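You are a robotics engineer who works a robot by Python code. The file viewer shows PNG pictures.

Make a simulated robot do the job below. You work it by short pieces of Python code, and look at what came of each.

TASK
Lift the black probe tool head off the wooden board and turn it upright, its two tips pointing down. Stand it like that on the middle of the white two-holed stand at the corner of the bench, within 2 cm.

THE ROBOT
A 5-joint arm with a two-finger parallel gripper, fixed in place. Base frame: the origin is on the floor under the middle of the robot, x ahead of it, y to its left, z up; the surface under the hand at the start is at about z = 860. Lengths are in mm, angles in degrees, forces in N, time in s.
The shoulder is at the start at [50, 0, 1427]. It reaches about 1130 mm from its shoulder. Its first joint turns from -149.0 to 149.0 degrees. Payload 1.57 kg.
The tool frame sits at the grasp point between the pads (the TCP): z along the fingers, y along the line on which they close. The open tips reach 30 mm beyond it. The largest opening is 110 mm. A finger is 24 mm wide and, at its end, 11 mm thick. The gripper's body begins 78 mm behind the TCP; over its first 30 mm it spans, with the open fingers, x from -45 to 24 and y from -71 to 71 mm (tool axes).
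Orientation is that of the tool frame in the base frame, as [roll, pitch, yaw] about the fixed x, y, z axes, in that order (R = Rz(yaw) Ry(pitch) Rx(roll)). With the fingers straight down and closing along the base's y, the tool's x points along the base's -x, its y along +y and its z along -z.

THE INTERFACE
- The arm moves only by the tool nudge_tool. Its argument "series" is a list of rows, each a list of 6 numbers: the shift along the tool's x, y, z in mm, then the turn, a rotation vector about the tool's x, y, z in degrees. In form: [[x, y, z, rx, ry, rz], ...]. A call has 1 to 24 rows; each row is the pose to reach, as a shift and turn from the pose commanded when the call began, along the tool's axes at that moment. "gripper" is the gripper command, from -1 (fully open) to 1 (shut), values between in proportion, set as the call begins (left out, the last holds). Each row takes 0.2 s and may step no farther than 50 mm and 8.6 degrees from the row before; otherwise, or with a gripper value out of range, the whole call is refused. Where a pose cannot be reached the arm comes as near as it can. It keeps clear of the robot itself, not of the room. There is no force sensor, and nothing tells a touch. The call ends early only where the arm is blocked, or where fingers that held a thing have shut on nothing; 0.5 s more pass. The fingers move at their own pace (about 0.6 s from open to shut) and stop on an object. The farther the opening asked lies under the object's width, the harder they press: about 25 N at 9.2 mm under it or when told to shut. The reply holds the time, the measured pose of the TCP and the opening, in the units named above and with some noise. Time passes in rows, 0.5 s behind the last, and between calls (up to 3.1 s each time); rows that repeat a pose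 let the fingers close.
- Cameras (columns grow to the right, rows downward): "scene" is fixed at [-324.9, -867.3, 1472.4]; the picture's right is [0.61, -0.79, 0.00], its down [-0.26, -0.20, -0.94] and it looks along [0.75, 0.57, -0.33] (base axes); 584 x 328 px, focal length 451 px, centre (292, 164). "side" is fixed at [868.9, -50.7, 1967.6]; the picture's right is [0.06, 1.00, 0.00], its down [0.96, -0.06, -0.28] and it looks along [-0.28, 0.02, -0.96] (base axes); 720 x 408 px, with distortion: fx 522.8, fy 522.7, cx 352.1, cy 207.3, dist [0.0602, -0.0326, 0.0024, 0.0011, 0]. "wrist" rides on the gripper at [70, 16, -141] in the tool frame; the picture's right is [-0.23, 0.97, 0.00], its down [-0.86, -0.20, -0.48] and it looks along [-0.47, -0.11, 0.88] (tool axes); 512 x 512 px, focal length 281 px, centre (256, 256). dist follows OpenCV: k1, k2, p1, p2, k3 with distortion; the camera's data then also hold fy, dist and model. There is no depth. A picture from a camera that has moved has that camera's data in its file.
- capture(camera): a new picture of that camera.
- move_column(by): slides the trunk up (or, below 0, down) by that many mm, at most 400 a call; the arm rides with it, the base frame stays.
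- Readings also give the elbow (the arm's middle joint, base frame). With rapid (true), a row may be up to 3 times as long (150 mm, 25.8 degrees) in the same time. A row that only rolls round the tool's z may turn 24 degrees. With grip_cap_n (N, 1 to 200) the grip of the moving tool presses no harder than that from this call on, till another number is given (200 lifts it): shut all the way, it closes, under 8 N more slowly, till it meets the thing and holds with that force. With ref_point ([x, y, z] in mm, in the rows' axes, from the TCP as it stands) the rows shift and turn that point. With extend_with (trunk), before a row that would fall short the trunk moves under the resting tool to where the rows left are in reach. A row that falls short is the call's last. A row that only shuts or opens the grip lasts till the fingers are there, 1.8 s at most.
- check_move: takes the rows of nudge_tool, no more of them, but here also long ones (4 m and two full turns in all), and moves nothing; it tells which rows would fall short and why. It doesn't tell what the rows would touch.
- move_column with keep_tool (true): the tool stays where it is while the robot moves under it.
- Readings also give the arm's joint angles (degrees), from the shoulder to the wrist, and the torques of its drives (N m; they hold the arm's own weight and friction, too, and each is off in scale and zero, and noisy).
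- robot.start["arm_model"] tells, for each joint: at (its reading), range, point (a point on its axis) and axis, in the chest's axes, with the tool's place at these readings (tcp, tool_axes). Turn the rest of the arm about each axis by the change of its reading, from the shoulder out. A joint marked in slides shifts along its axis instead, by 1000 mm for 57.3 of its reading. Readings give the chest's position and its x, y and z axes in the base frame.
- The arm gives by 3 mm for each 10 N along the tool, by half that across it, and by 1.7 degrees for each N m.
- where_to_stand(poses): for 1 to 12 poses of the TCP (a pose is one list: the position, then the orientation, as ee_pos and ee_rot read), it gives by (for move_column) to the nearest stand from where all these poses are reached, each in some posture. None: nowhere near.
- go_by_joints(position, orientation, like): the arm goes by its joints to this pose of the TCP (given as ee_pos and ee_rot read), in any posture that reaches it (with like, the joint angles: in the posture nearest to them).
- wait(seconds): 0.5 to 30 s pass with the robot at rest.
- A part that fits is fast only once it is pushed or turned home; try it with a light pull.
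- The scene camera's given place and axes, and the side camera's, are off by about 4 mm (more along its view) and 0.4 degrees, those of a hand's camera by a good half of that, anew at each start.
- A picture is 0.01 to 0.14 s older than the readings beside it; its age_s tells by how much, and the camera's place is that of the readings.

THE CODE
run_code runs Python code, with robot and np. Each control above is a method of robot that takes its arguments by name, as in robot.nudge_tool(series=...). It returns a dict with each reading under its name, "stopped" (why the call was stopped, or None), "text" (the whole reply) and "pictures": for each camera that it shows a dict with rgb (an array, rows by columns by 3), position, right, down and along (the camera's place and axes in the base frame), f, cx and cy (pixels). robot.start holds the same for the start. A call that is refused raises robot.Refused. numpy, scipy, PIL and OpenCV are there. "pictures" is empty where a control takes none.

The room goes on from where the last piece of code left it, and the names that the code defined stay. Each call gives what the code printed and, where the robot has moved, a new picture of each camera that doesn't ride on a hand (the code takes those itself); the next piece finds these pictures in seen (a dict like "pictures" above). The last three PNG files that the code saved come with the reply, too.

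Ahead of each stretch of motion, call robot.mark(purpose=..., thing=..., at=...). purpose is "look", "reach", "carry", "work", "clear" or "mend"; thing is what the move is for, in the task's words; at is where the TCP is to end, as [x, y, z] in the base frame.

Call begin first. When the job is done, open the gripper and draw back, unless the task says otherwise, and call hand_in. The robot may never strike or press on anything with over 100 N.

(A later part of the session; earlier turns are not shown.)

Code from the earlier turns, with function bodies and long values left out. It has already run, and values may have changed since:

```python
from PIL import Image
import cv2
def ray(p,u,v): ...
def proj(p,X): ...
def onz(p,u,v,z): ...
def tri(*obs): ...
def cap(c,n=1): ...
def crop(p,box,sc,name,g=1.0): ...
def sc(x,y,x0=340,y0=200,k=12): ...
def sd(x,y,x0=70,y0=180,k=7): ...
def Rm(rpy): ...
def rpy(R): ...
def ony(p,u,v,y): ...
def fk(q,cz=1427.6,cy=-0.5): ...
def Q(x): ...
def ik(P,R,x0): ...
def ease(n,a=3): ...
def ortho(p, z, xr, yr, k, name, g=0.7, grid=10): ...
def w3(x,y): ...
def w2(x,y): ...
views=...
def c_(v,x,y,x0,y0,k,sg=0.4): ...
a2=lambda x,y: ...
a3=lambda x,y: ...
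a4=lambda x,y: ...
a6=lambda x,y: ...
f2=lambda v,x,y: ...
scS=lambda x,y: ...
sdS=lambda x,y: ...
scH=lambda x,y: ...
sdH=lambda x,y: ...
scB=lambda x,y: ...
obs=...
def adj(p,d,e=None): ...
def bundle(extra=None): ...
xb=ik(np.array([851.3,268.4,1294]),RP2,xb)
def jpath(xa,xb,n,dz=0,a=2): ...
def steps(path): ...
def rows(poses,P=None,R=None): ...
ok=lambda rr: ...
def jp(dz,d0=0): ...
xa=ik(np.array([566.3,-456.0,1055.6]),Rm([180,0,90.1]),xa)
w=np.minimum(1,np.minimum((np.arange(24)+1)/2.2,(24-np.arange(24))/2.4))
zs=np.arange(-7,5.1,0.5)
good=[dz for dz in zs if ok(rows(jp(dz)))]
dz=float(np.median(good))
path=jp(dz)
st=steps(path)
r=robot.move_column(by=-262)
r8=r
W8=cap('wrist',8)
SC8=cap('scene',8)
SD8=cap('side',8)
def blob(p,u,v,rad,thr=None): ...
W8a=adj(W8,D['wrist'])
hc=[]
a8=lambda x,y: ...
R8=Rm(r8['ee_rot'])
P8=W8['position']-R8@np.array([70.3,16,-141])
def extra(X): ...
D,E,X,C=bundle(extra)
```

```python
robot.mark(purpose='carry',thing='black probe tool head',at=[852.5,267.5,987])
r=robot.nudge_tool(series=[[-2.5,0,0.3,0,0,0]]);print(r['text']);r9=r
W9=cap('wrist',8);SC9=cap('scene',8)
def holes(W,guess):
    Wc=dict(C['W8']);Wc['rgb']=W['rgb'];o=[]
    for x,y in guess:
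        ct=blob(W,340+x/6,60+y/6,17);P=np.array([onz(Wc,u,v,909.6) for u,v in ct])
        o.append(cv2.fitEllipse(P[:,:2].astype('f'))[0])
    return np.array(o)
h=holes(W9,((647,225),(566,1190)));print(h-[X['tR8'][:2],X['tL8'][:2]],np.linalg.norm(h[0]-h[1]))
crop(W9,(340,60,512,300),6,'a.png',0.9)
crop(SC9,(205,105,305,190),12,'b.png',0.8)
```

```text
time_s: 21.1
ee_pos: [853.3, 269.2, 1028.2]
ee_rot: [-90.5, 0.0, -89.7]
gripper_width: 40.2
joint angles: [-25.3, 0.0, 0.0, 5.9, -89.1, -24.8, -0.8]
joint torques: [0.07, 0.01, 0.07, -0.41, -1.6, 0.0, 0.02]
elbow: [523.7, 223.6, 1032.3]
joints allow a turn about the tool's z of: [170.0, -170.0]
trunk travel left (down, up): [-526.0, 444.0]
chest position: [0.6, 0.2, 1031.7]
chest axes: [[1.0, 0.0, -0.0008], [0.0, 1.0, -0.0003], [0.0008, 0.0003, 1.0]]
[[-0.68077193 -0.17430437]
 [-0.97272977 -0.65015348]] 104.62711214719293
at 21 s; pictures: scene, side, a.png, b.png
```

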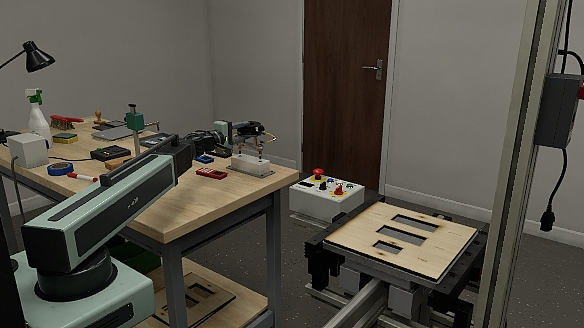

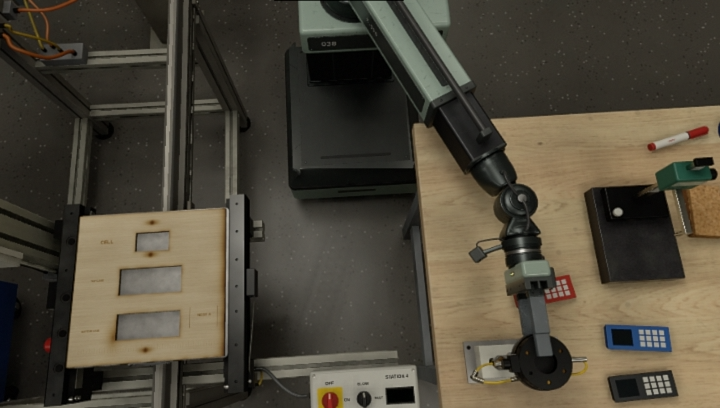

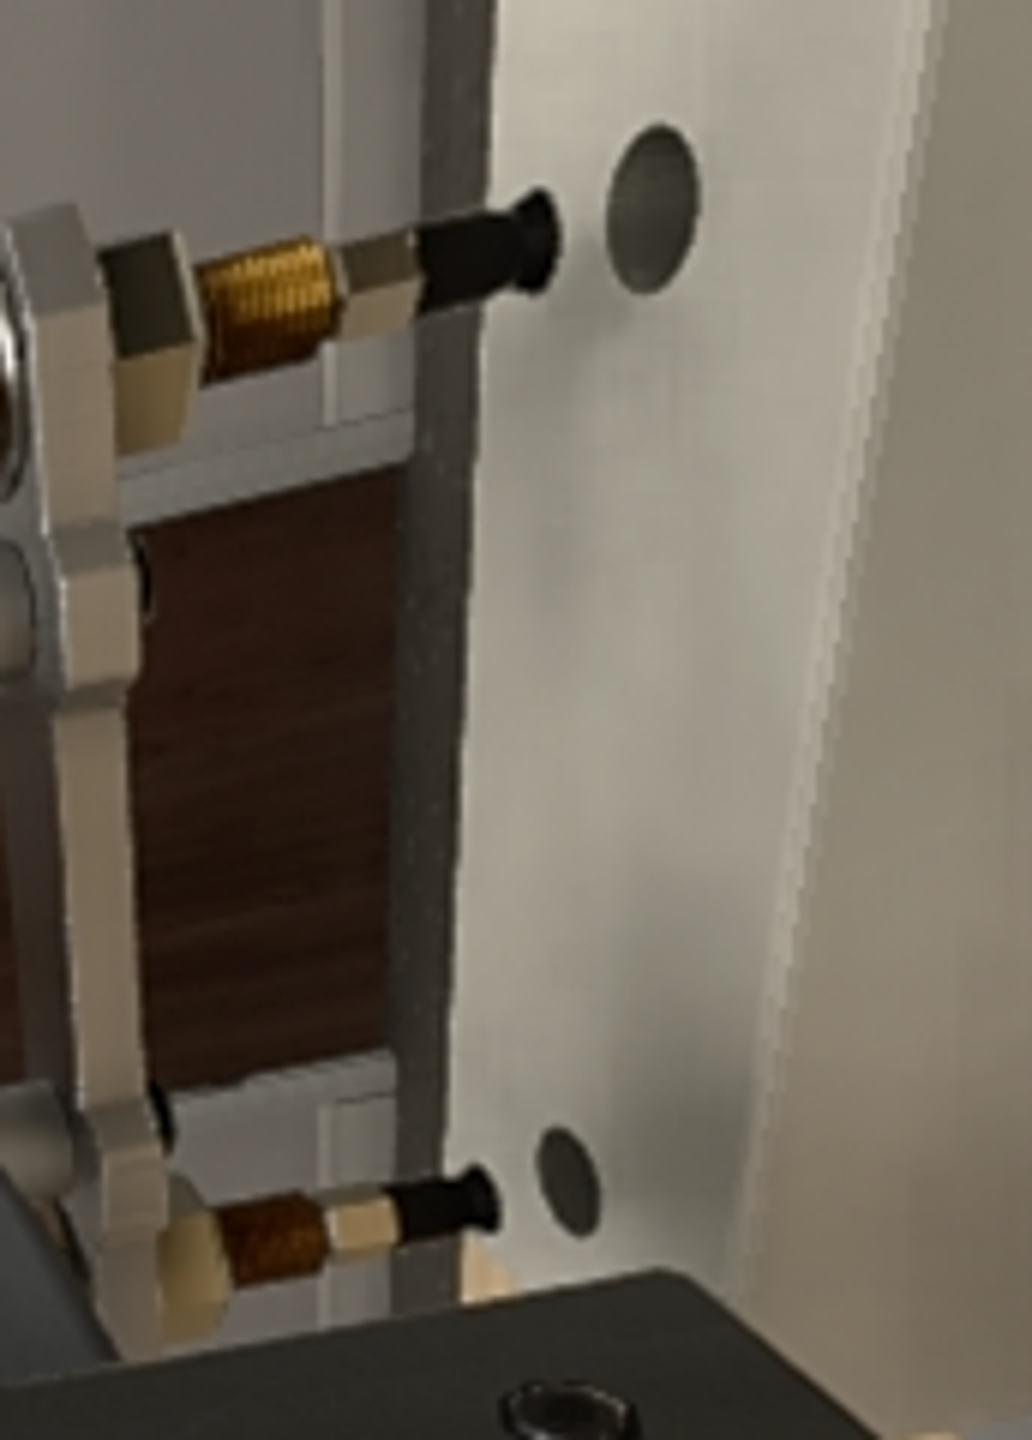

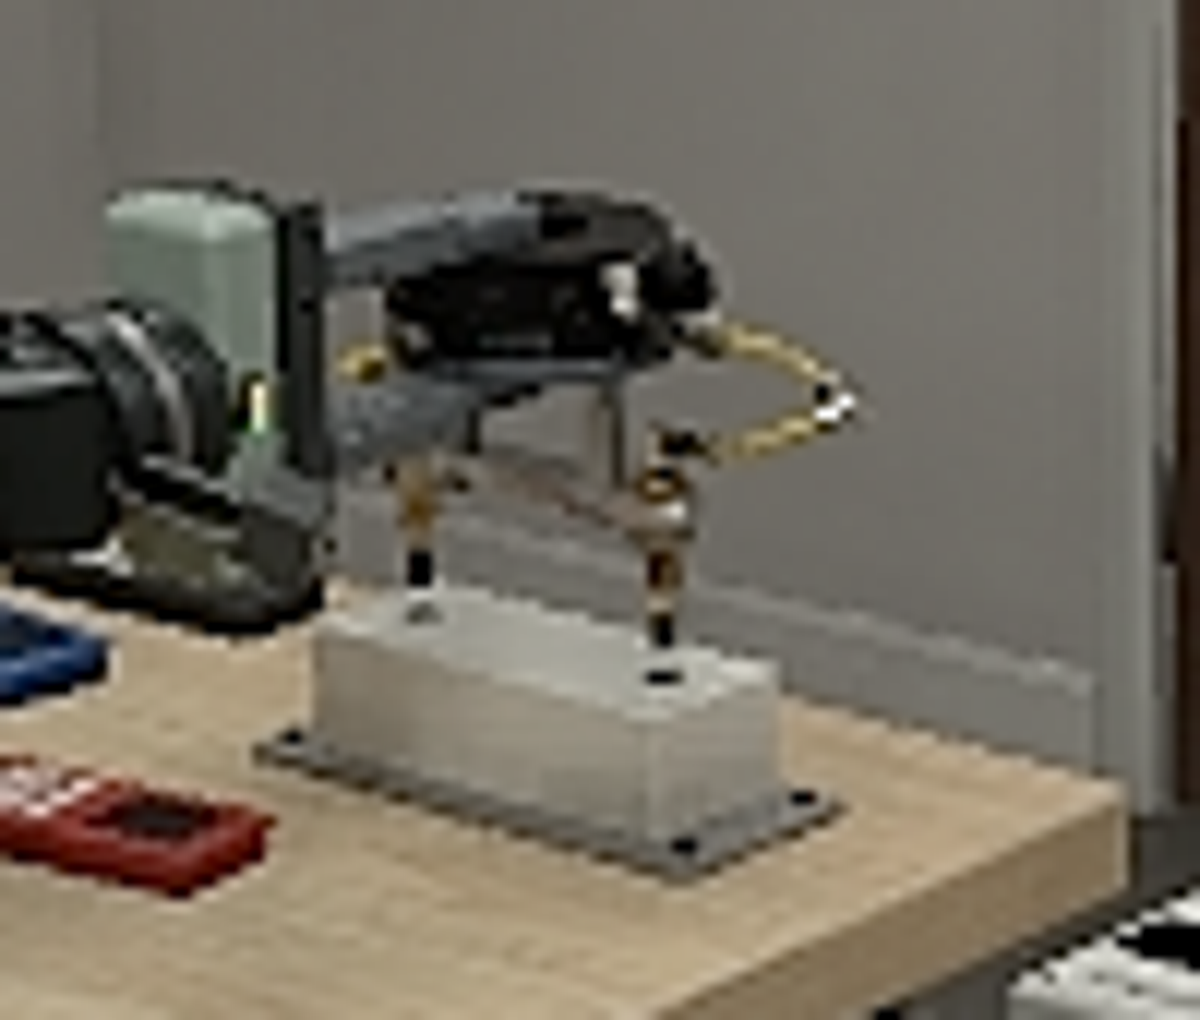

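```python
r=robot.move_column(by=-24);print(r['text']);r10=r
W10=cap('wrist',8);SC10=cap('scene',8)
crop(W10,(340,60,512,300),6,'a.png',0.9)
crop(SC10,(205,105,305,190),12,'b.png',0.8)
```

```text
time_s: 22.1
ee_pos: [851.7, 267.4, 1004.4]
ee_rot: [-90.2, 0.0, -89.5]
gripper_width: 40.2
joint angles: [-25.3, 0.0, 0.0, 5.9, -89.7, -24.8, -0.3]
joint torques: [-0.3, 0.01, 0.05, 0.24, -1.47, -0.02, -0.03]
elbow: [521.8, 221.3, 1008.7]
trunk travel left (down, up): [-502.0, 468.0]
chest position: [0.3, -0.1, 1005.7]
chest axes: [[1.0, 0.0, -0.0008], [0.0, 1.0, -0.0003], [0.0008, 0.0003, 1.0]]
at 22 s; pictures: scene, side, a.png, b.png
```

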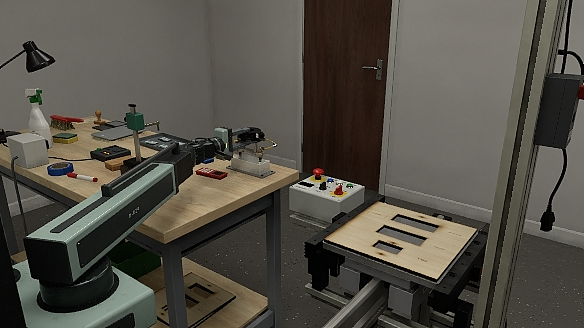

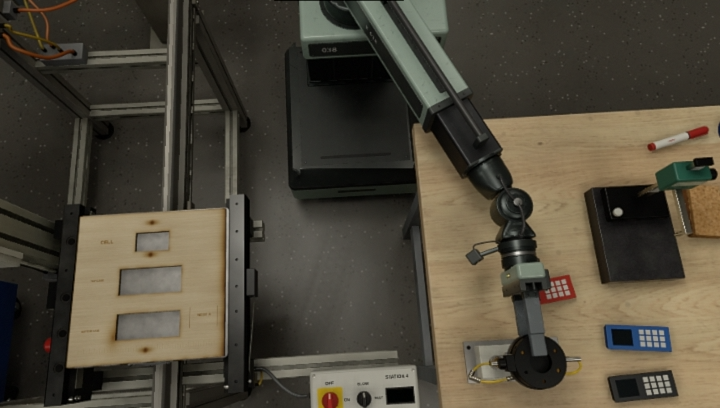

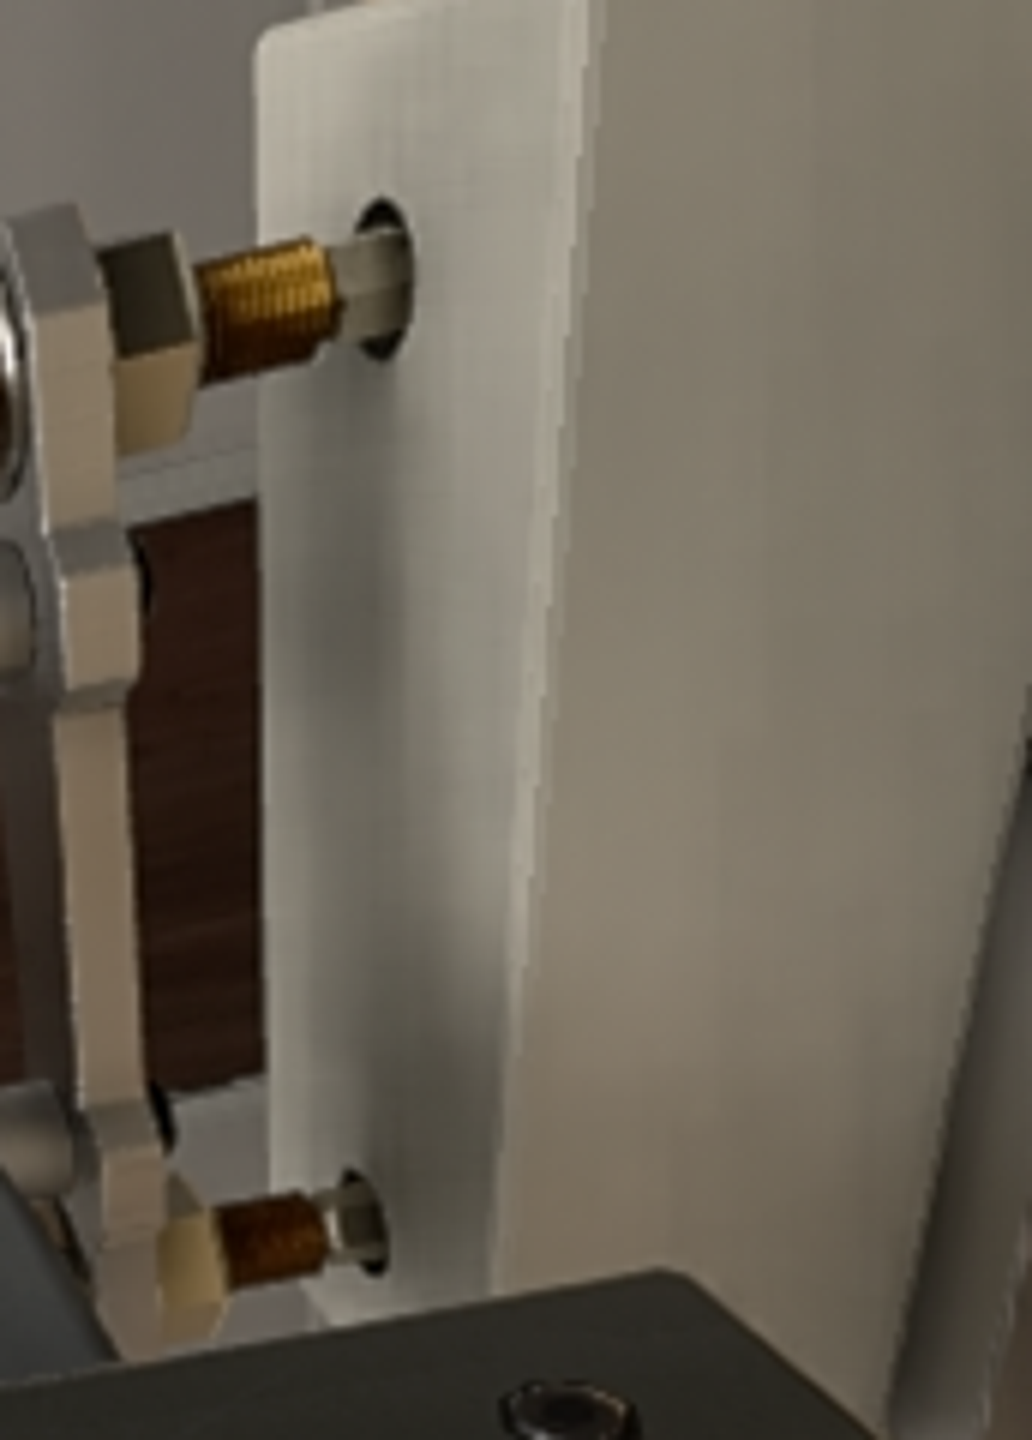

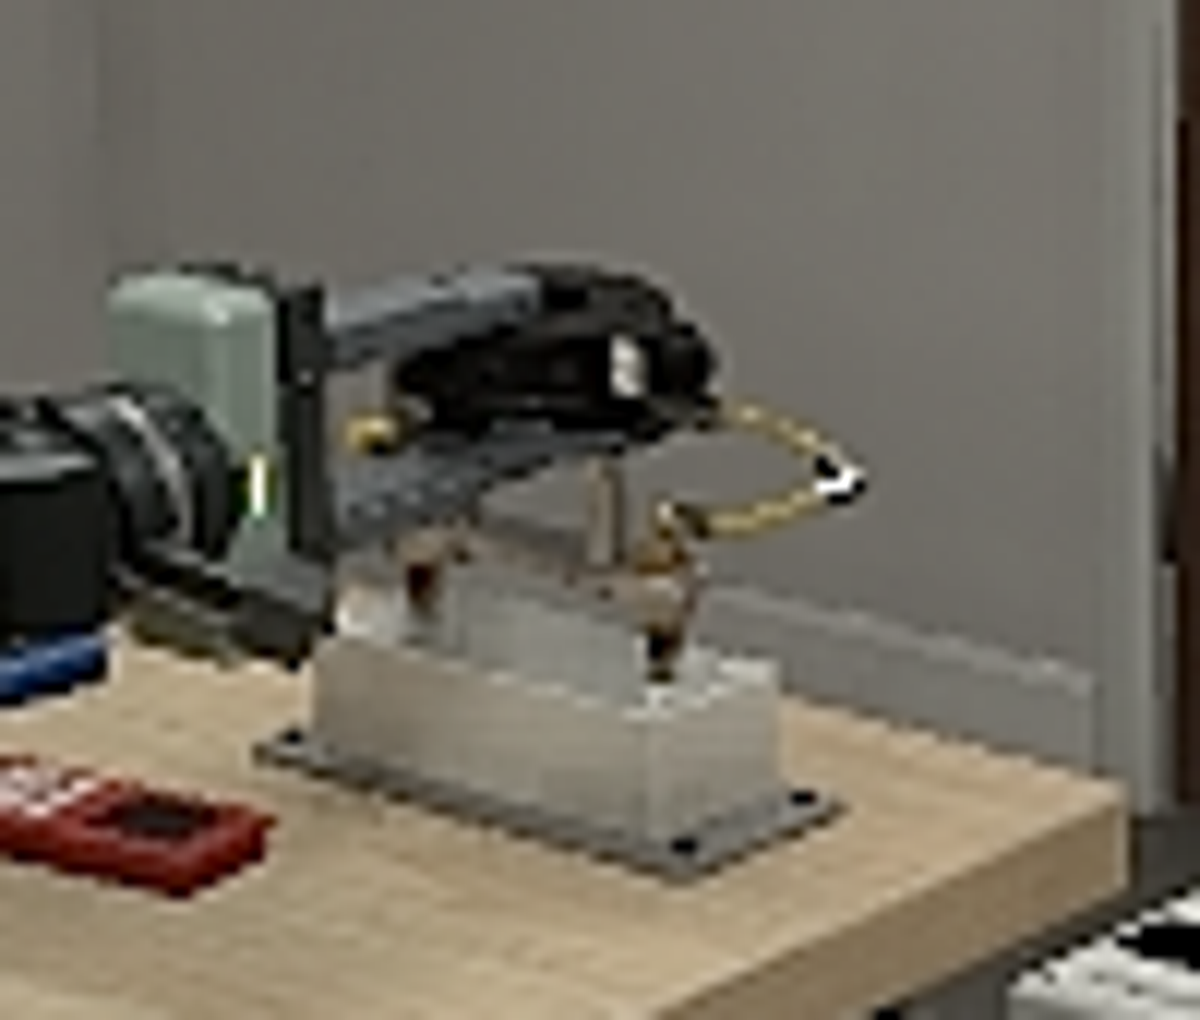

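```python
r=robot.move_column(by=-19);print(r['text']);r11=r
W11=cap('wrist',8);SC11=cap('scene',8)
crop(W11,(130,80,480,340),4,'a.png',0.8)
crop(SC11,(205,105,305,190),12,'b.png',0.8)
```

```text
time_s: 22.8
ee_pos: [849.8, 270.2, 996.1]
ee_rot: [-88.3, -1.8, -89.1]
gripper_width: 39.9
joint angles: [-25.3, 0.0, 0.0, 5.9, -93.9, -24.5, 1.7]
joint torques: [5.78, 0.03, 0.06, -1.02, 2.25, -1.43, 0.8]
elbow: [519.9, 226.6, 984.7]
trunk travel left (down, up): [-483.0, 487.0]
chest position: [-2.3, 0.9, 986.6]
chest axes: [[1.0, 0.0, 0.0016], [0.0, 1.0, -0.0002], [-0.0016, 0.0002, 1.0]]
at 23 s; pictures: scene, side, a.png, b.png
```

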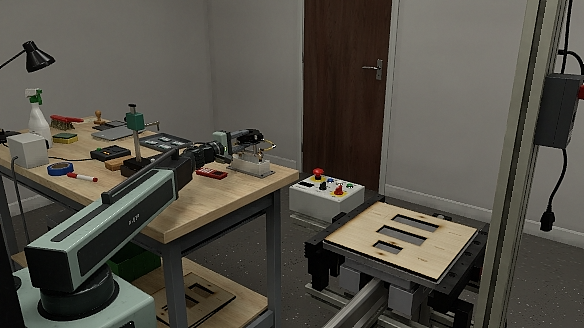

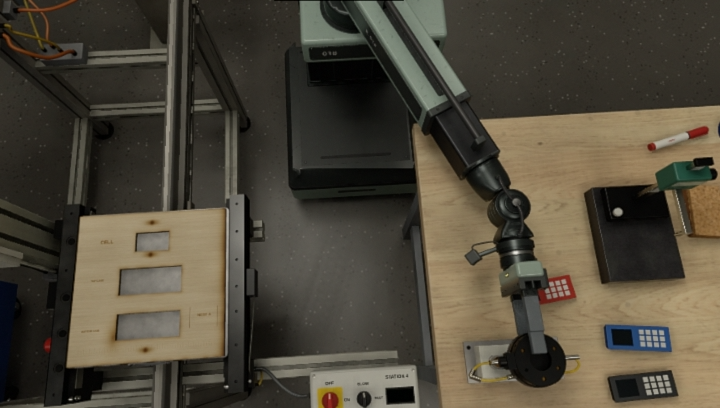

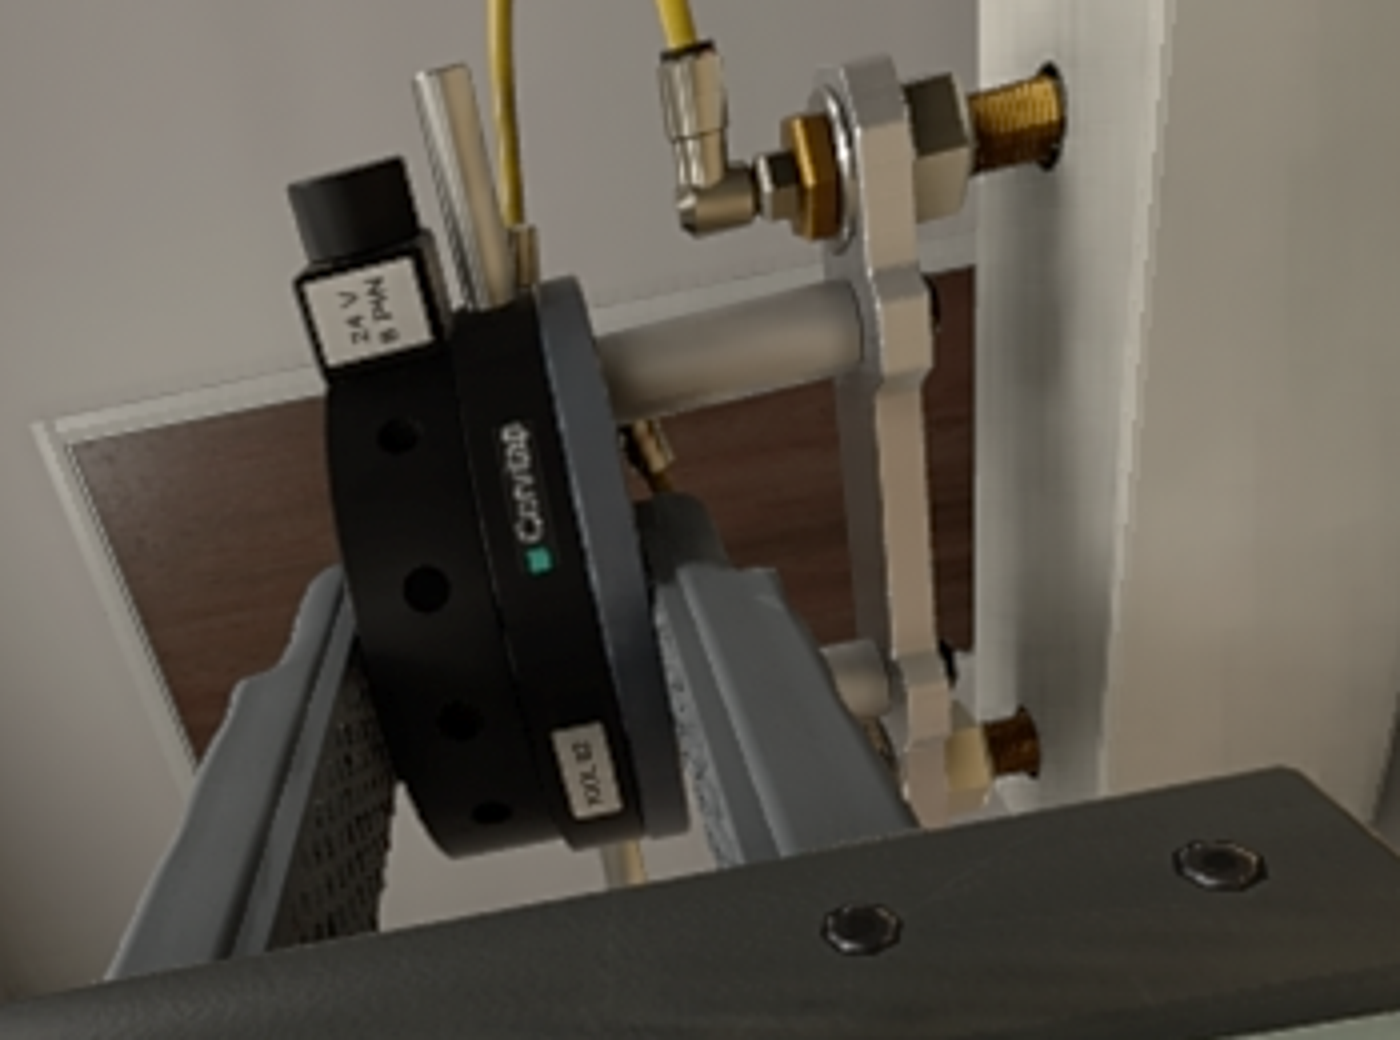

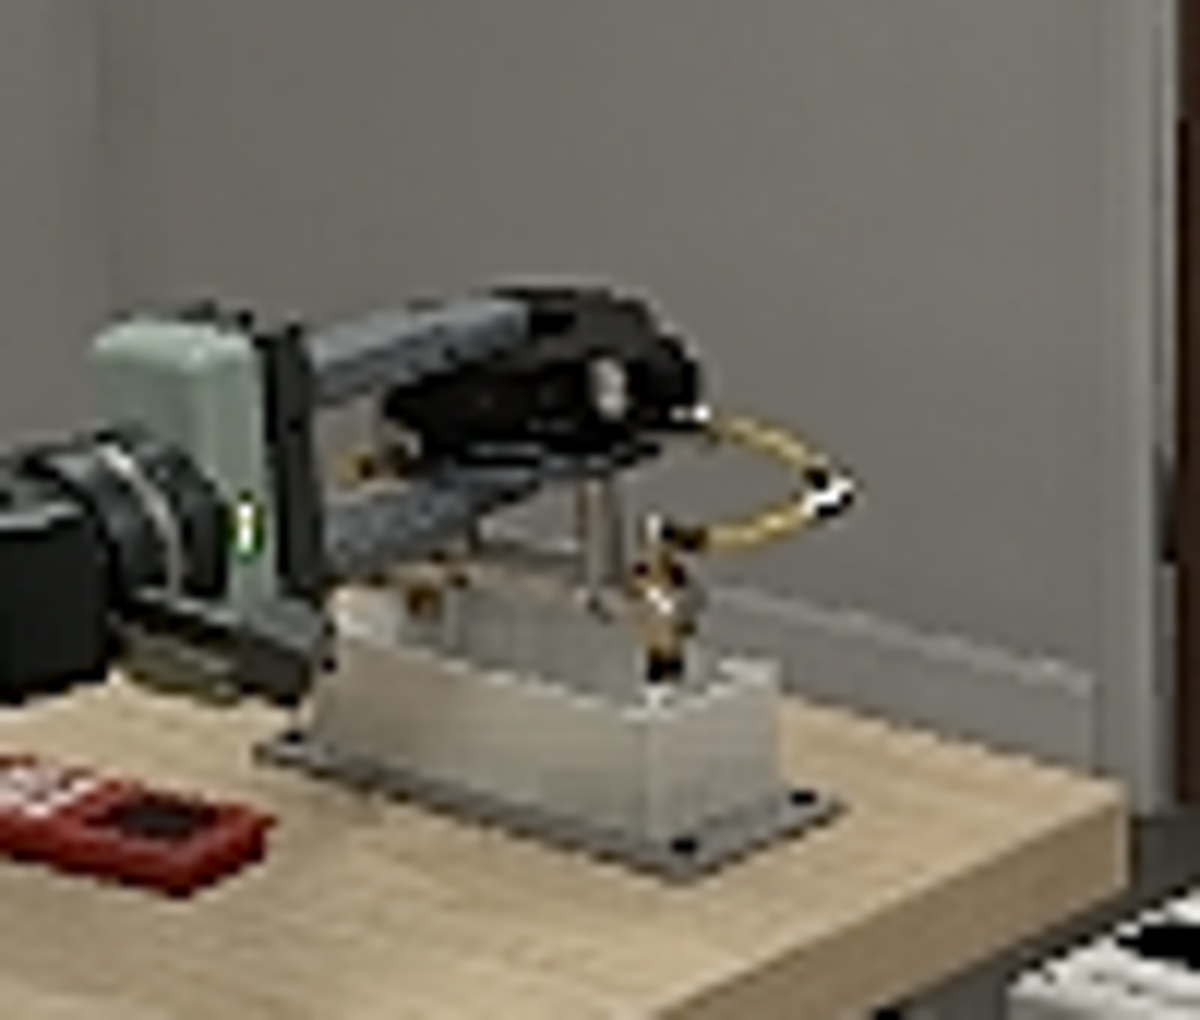

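```python
SD11=cap('side',12);W11=cap('wrist',16)
def zoom(p,box,k,g=0.6):
    a=(255*(p['rgb']/255.)**g).astype(np.uint8);im=Image.fromarray(a).crop(box);return np.array(im.resize((im.width*k,im.height*k),Image.BICUBIC))
Image.fromarray(np.hstack([zoom(W10,(370,85,420,130),16),zoom(W11,(360,85,410,130),16)])).save('a.png')
Image.fromarray(np.hstack([zoom(W10,(365,245,415,290),16),zoom(W11,(360,245,410,290),16)])).save('b.png')
crop(SD11,(460,320,590,400),11,'c.png',0.6)
```

```text
at 23 s; pictures: a.png, b.png, c.png
```

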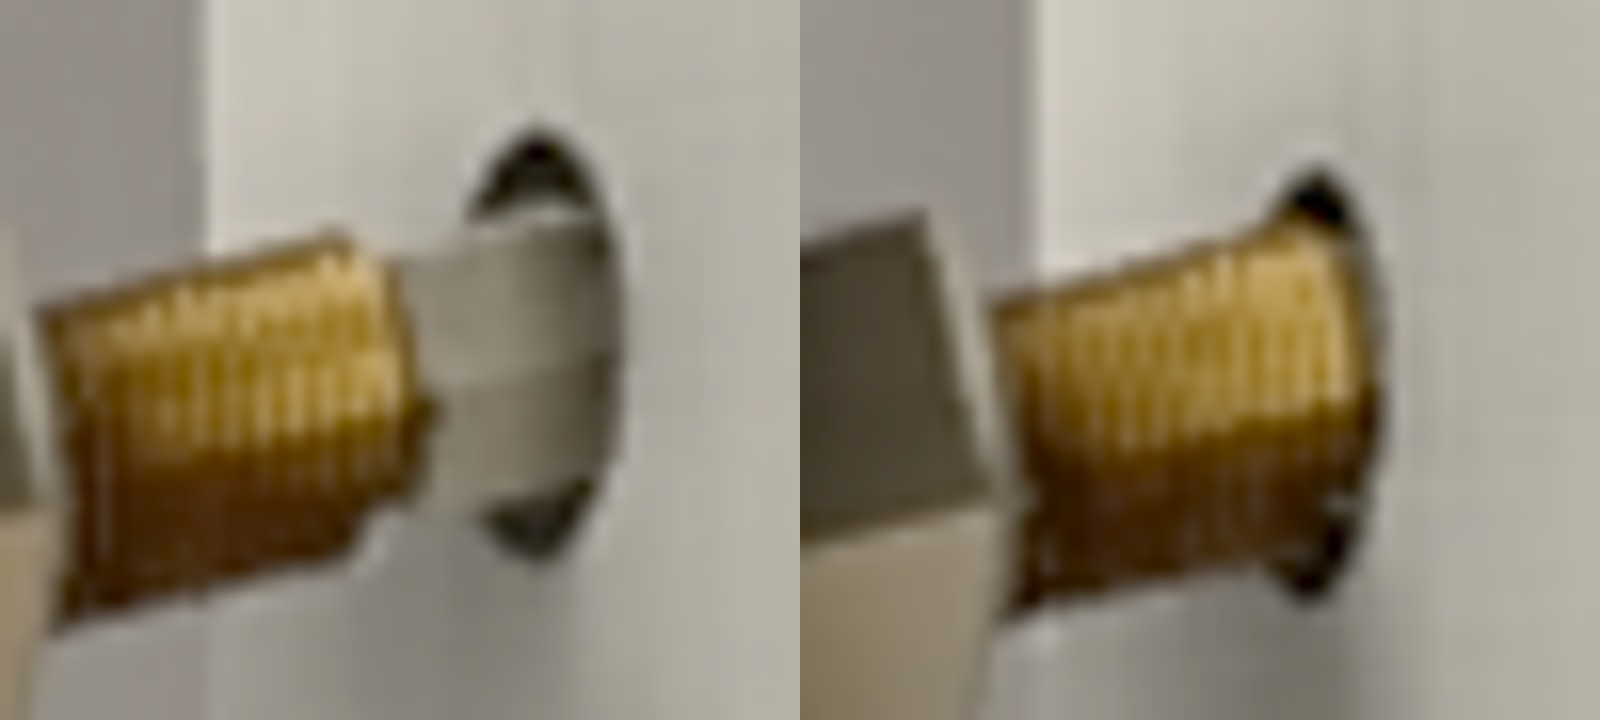

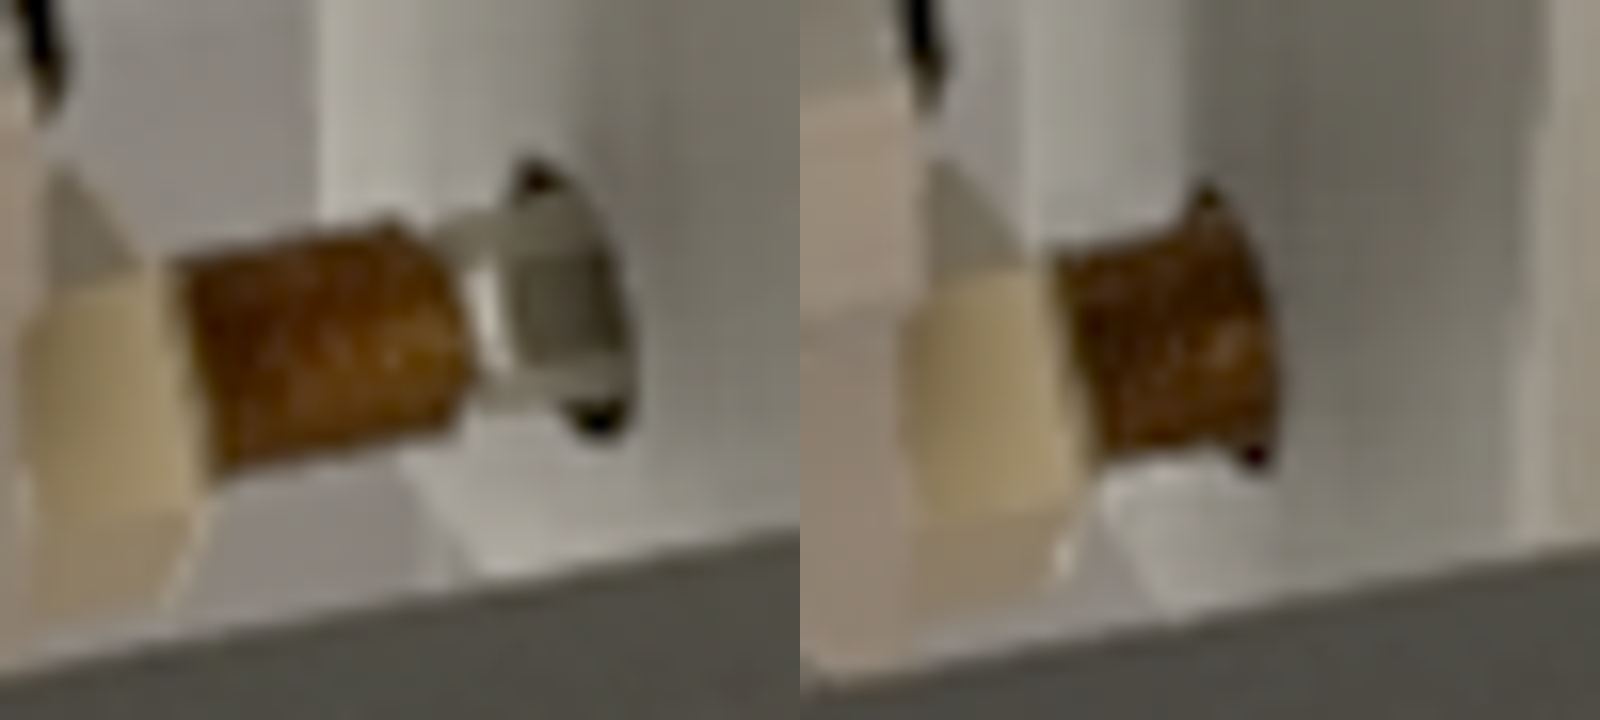

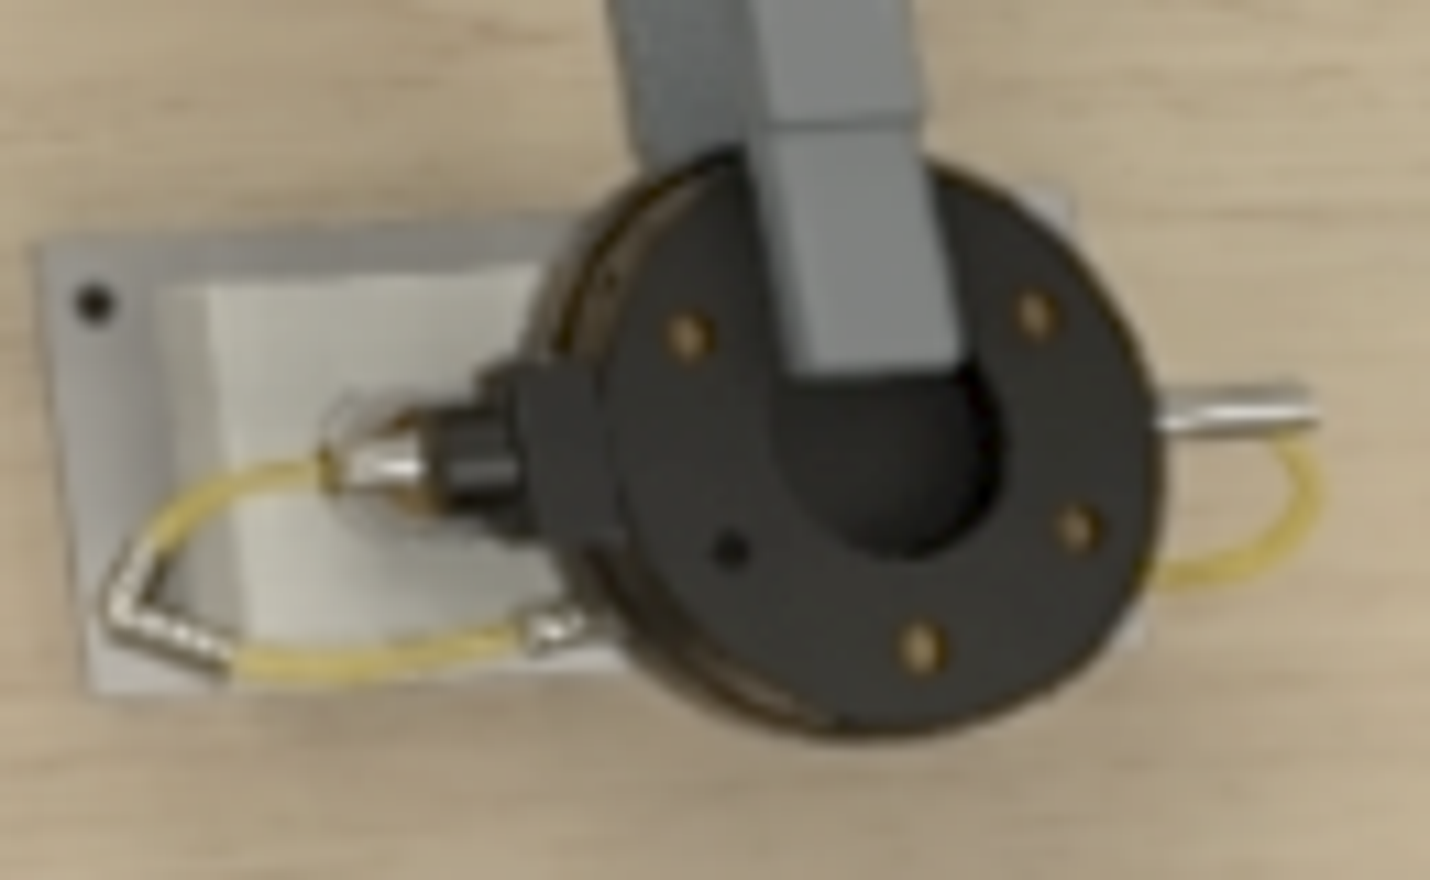

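```python
robot.mark(purpose='mend',thing='black probe tool head',at=[851,267.5,1000])
r=robot.move_column(by=14);print(r['text'])
r=robot.nudge_tool(series=[[0,0,-1.2,0,0.4,0]]);print(r['text']);r12=r
W12=cap('wrist',12);SD12=cap('side',12)
Image.fromarray(np.hstack([zoom(W12,(360,85,410,130),16),zoom(W12,(360,245,410,290),16)])).save('a.png')
crop(SD12,(460,320,590,400),11,'c.png',0.6)
```

```text
time_s: 23.6
ee_pos: [852.4, 267.8, 998.7]
ee_rot: [-90.2, 0.1, -89.5]
gripper_width: 40.0
joint angles: [-25.3, 0.0, 0.0, 5.9, -89.5, -24.8, -0.3]
joint torques: [-0.31, 0.03, 0.05, -0.3, -1.64, 0.03, 0.02]
elbow: [522.6, 221.1, 998.6]
trunk travel left (down, up): [-497.0, 473.0]
chest position: [0.6, 0.3, 999.7]
chest axes: [[1.0, 0.0, -0.0008], [0.0, 1.0, -0.0003], [0.0008, 0.0003, 1.0]]
time_s: 24.6
ee_pos: [850.6, 268.8, 999.6]
ee_rot: [-90.2, 0.0, -89.6]
gripper_width: 40.0
joint angles: [-25.3, 0.0, 0.0, 5.8, -89.8, -24.9, -0.2]
joint torques: [0.2, 0.04, 0.07, -0.3, -1.57, 0.03, -0.01]
elbow: [521.3, 224.5, 1000.1]
joints allow a turn about the tool's z of: [170.0, -170.0]
trunk travel left (down, up): [-497.0, 473.0]
chest position: [0.5, 0.2, 999.8]
chest axes: [[1.0, 0.0, -0.0008], [0.0, 1.0, -0.0002], [0.0008, 0.0002, 1.0]]
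at 25 s; pictures: scene, side, a.png, c.png
```

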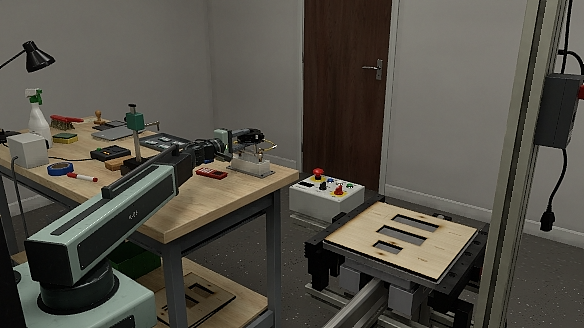

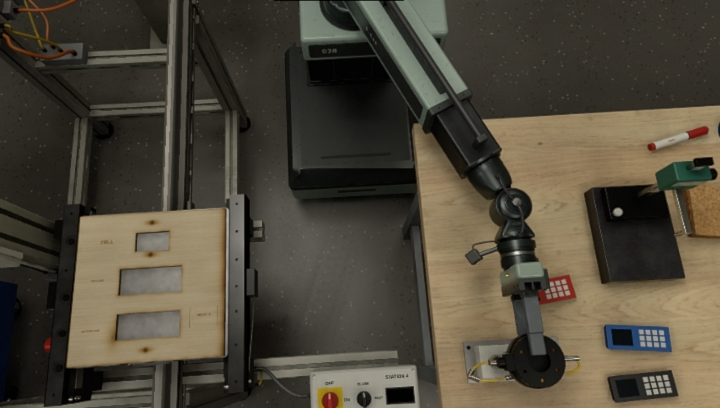

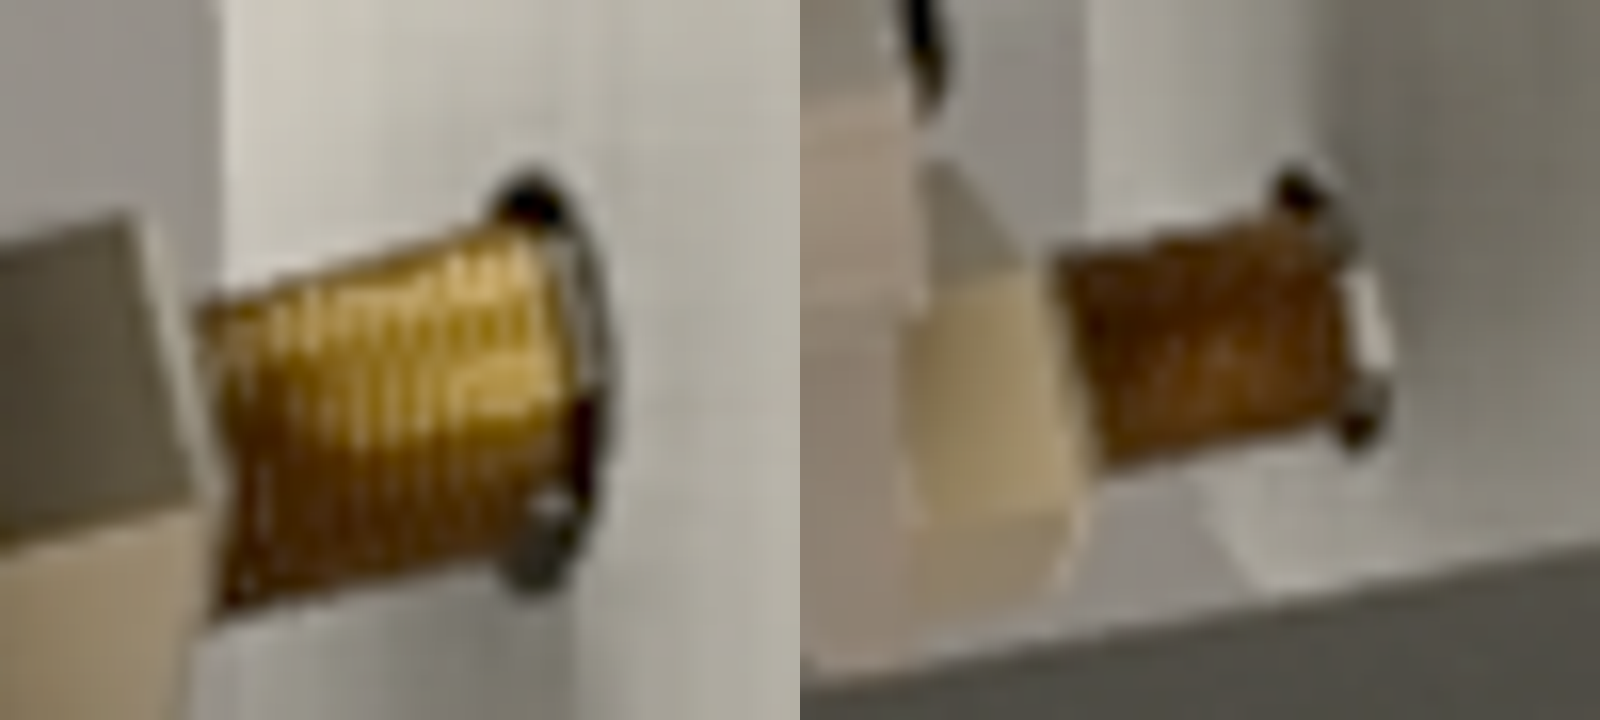

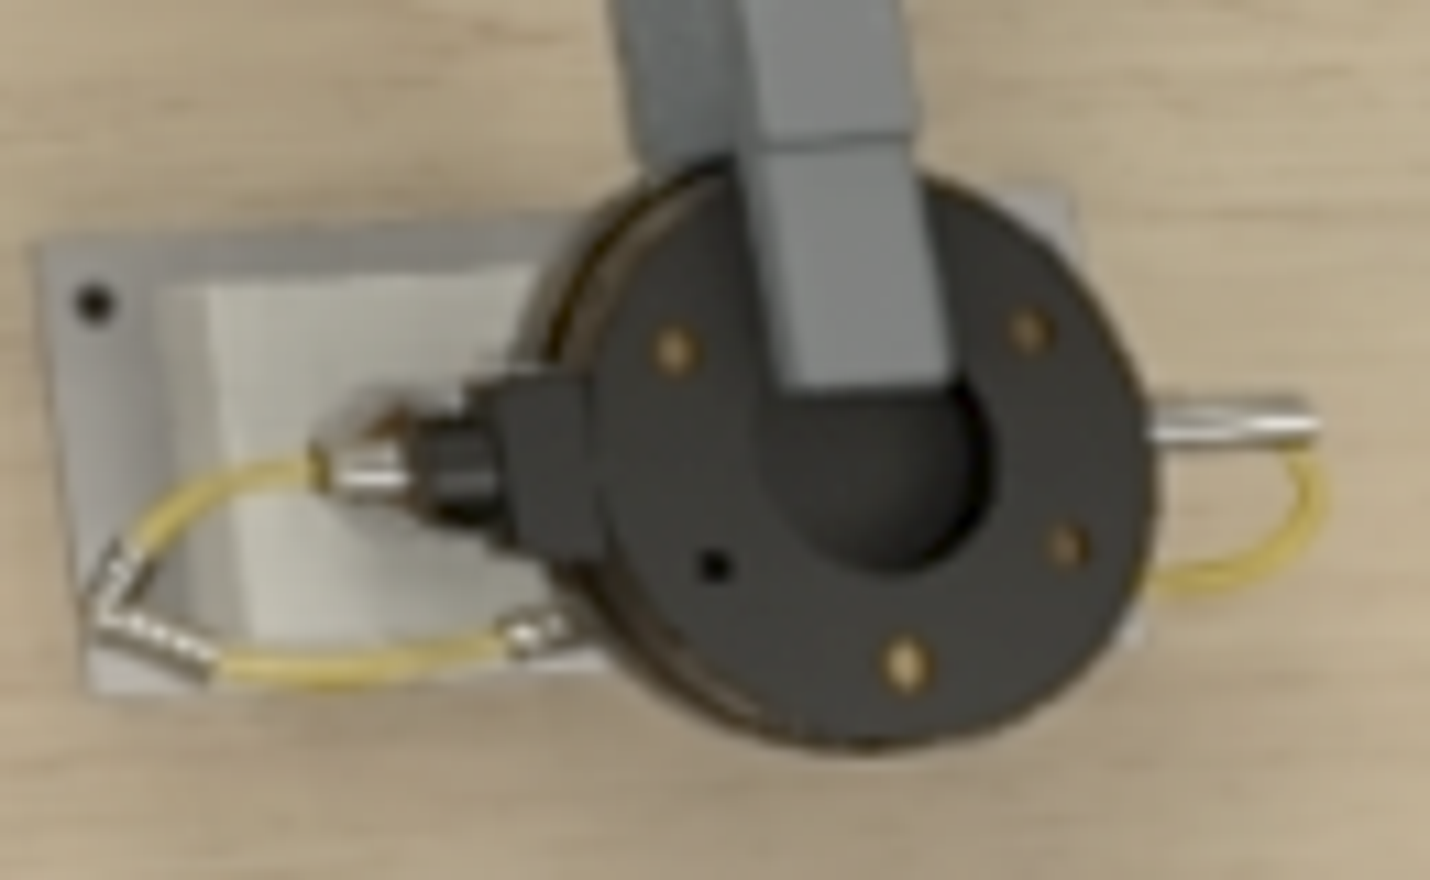

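```python
robot.mark(purpose='carry',thing='black probe tool head',at=[851,268,986])
r=robot.move_column(by=-13);print(r['text']);r13=r
W13=cap('wrist',8);SC13=cap('scene',8)
crop(W13,(130,80,480,340),4,'a.png',0.8)
crop(SC13,(205,105,305,190),12,'b.png',0.8)
```

```text
time_s: 25.3
ee_pos: [851.3, 267.2, 986.7]
ee_rot: [-90.1, 0.0, -89.6]
gripper_width: 40.0
joint angles: [-25.3, 0.0, 0.0, 5.9, -89.8, -24.9, -0.2]
joint torques: [0.36, 0.05, 0.05, 0.14, -1.48, 0.02, -0.05]
elbow: [520.2, 224.3, 988.6]
trunk travel left (down, up): [-484.0, 486.0]
chest position: [0.3, -1.0, 988.1]
chest axes: [[1.0, 0.0, -0.0009], [0.0, 1.0, -0.0003], [0.0009, 0.0003, 1.0]]
at 25 s; pictures: scene, side, a.png, b.png
```

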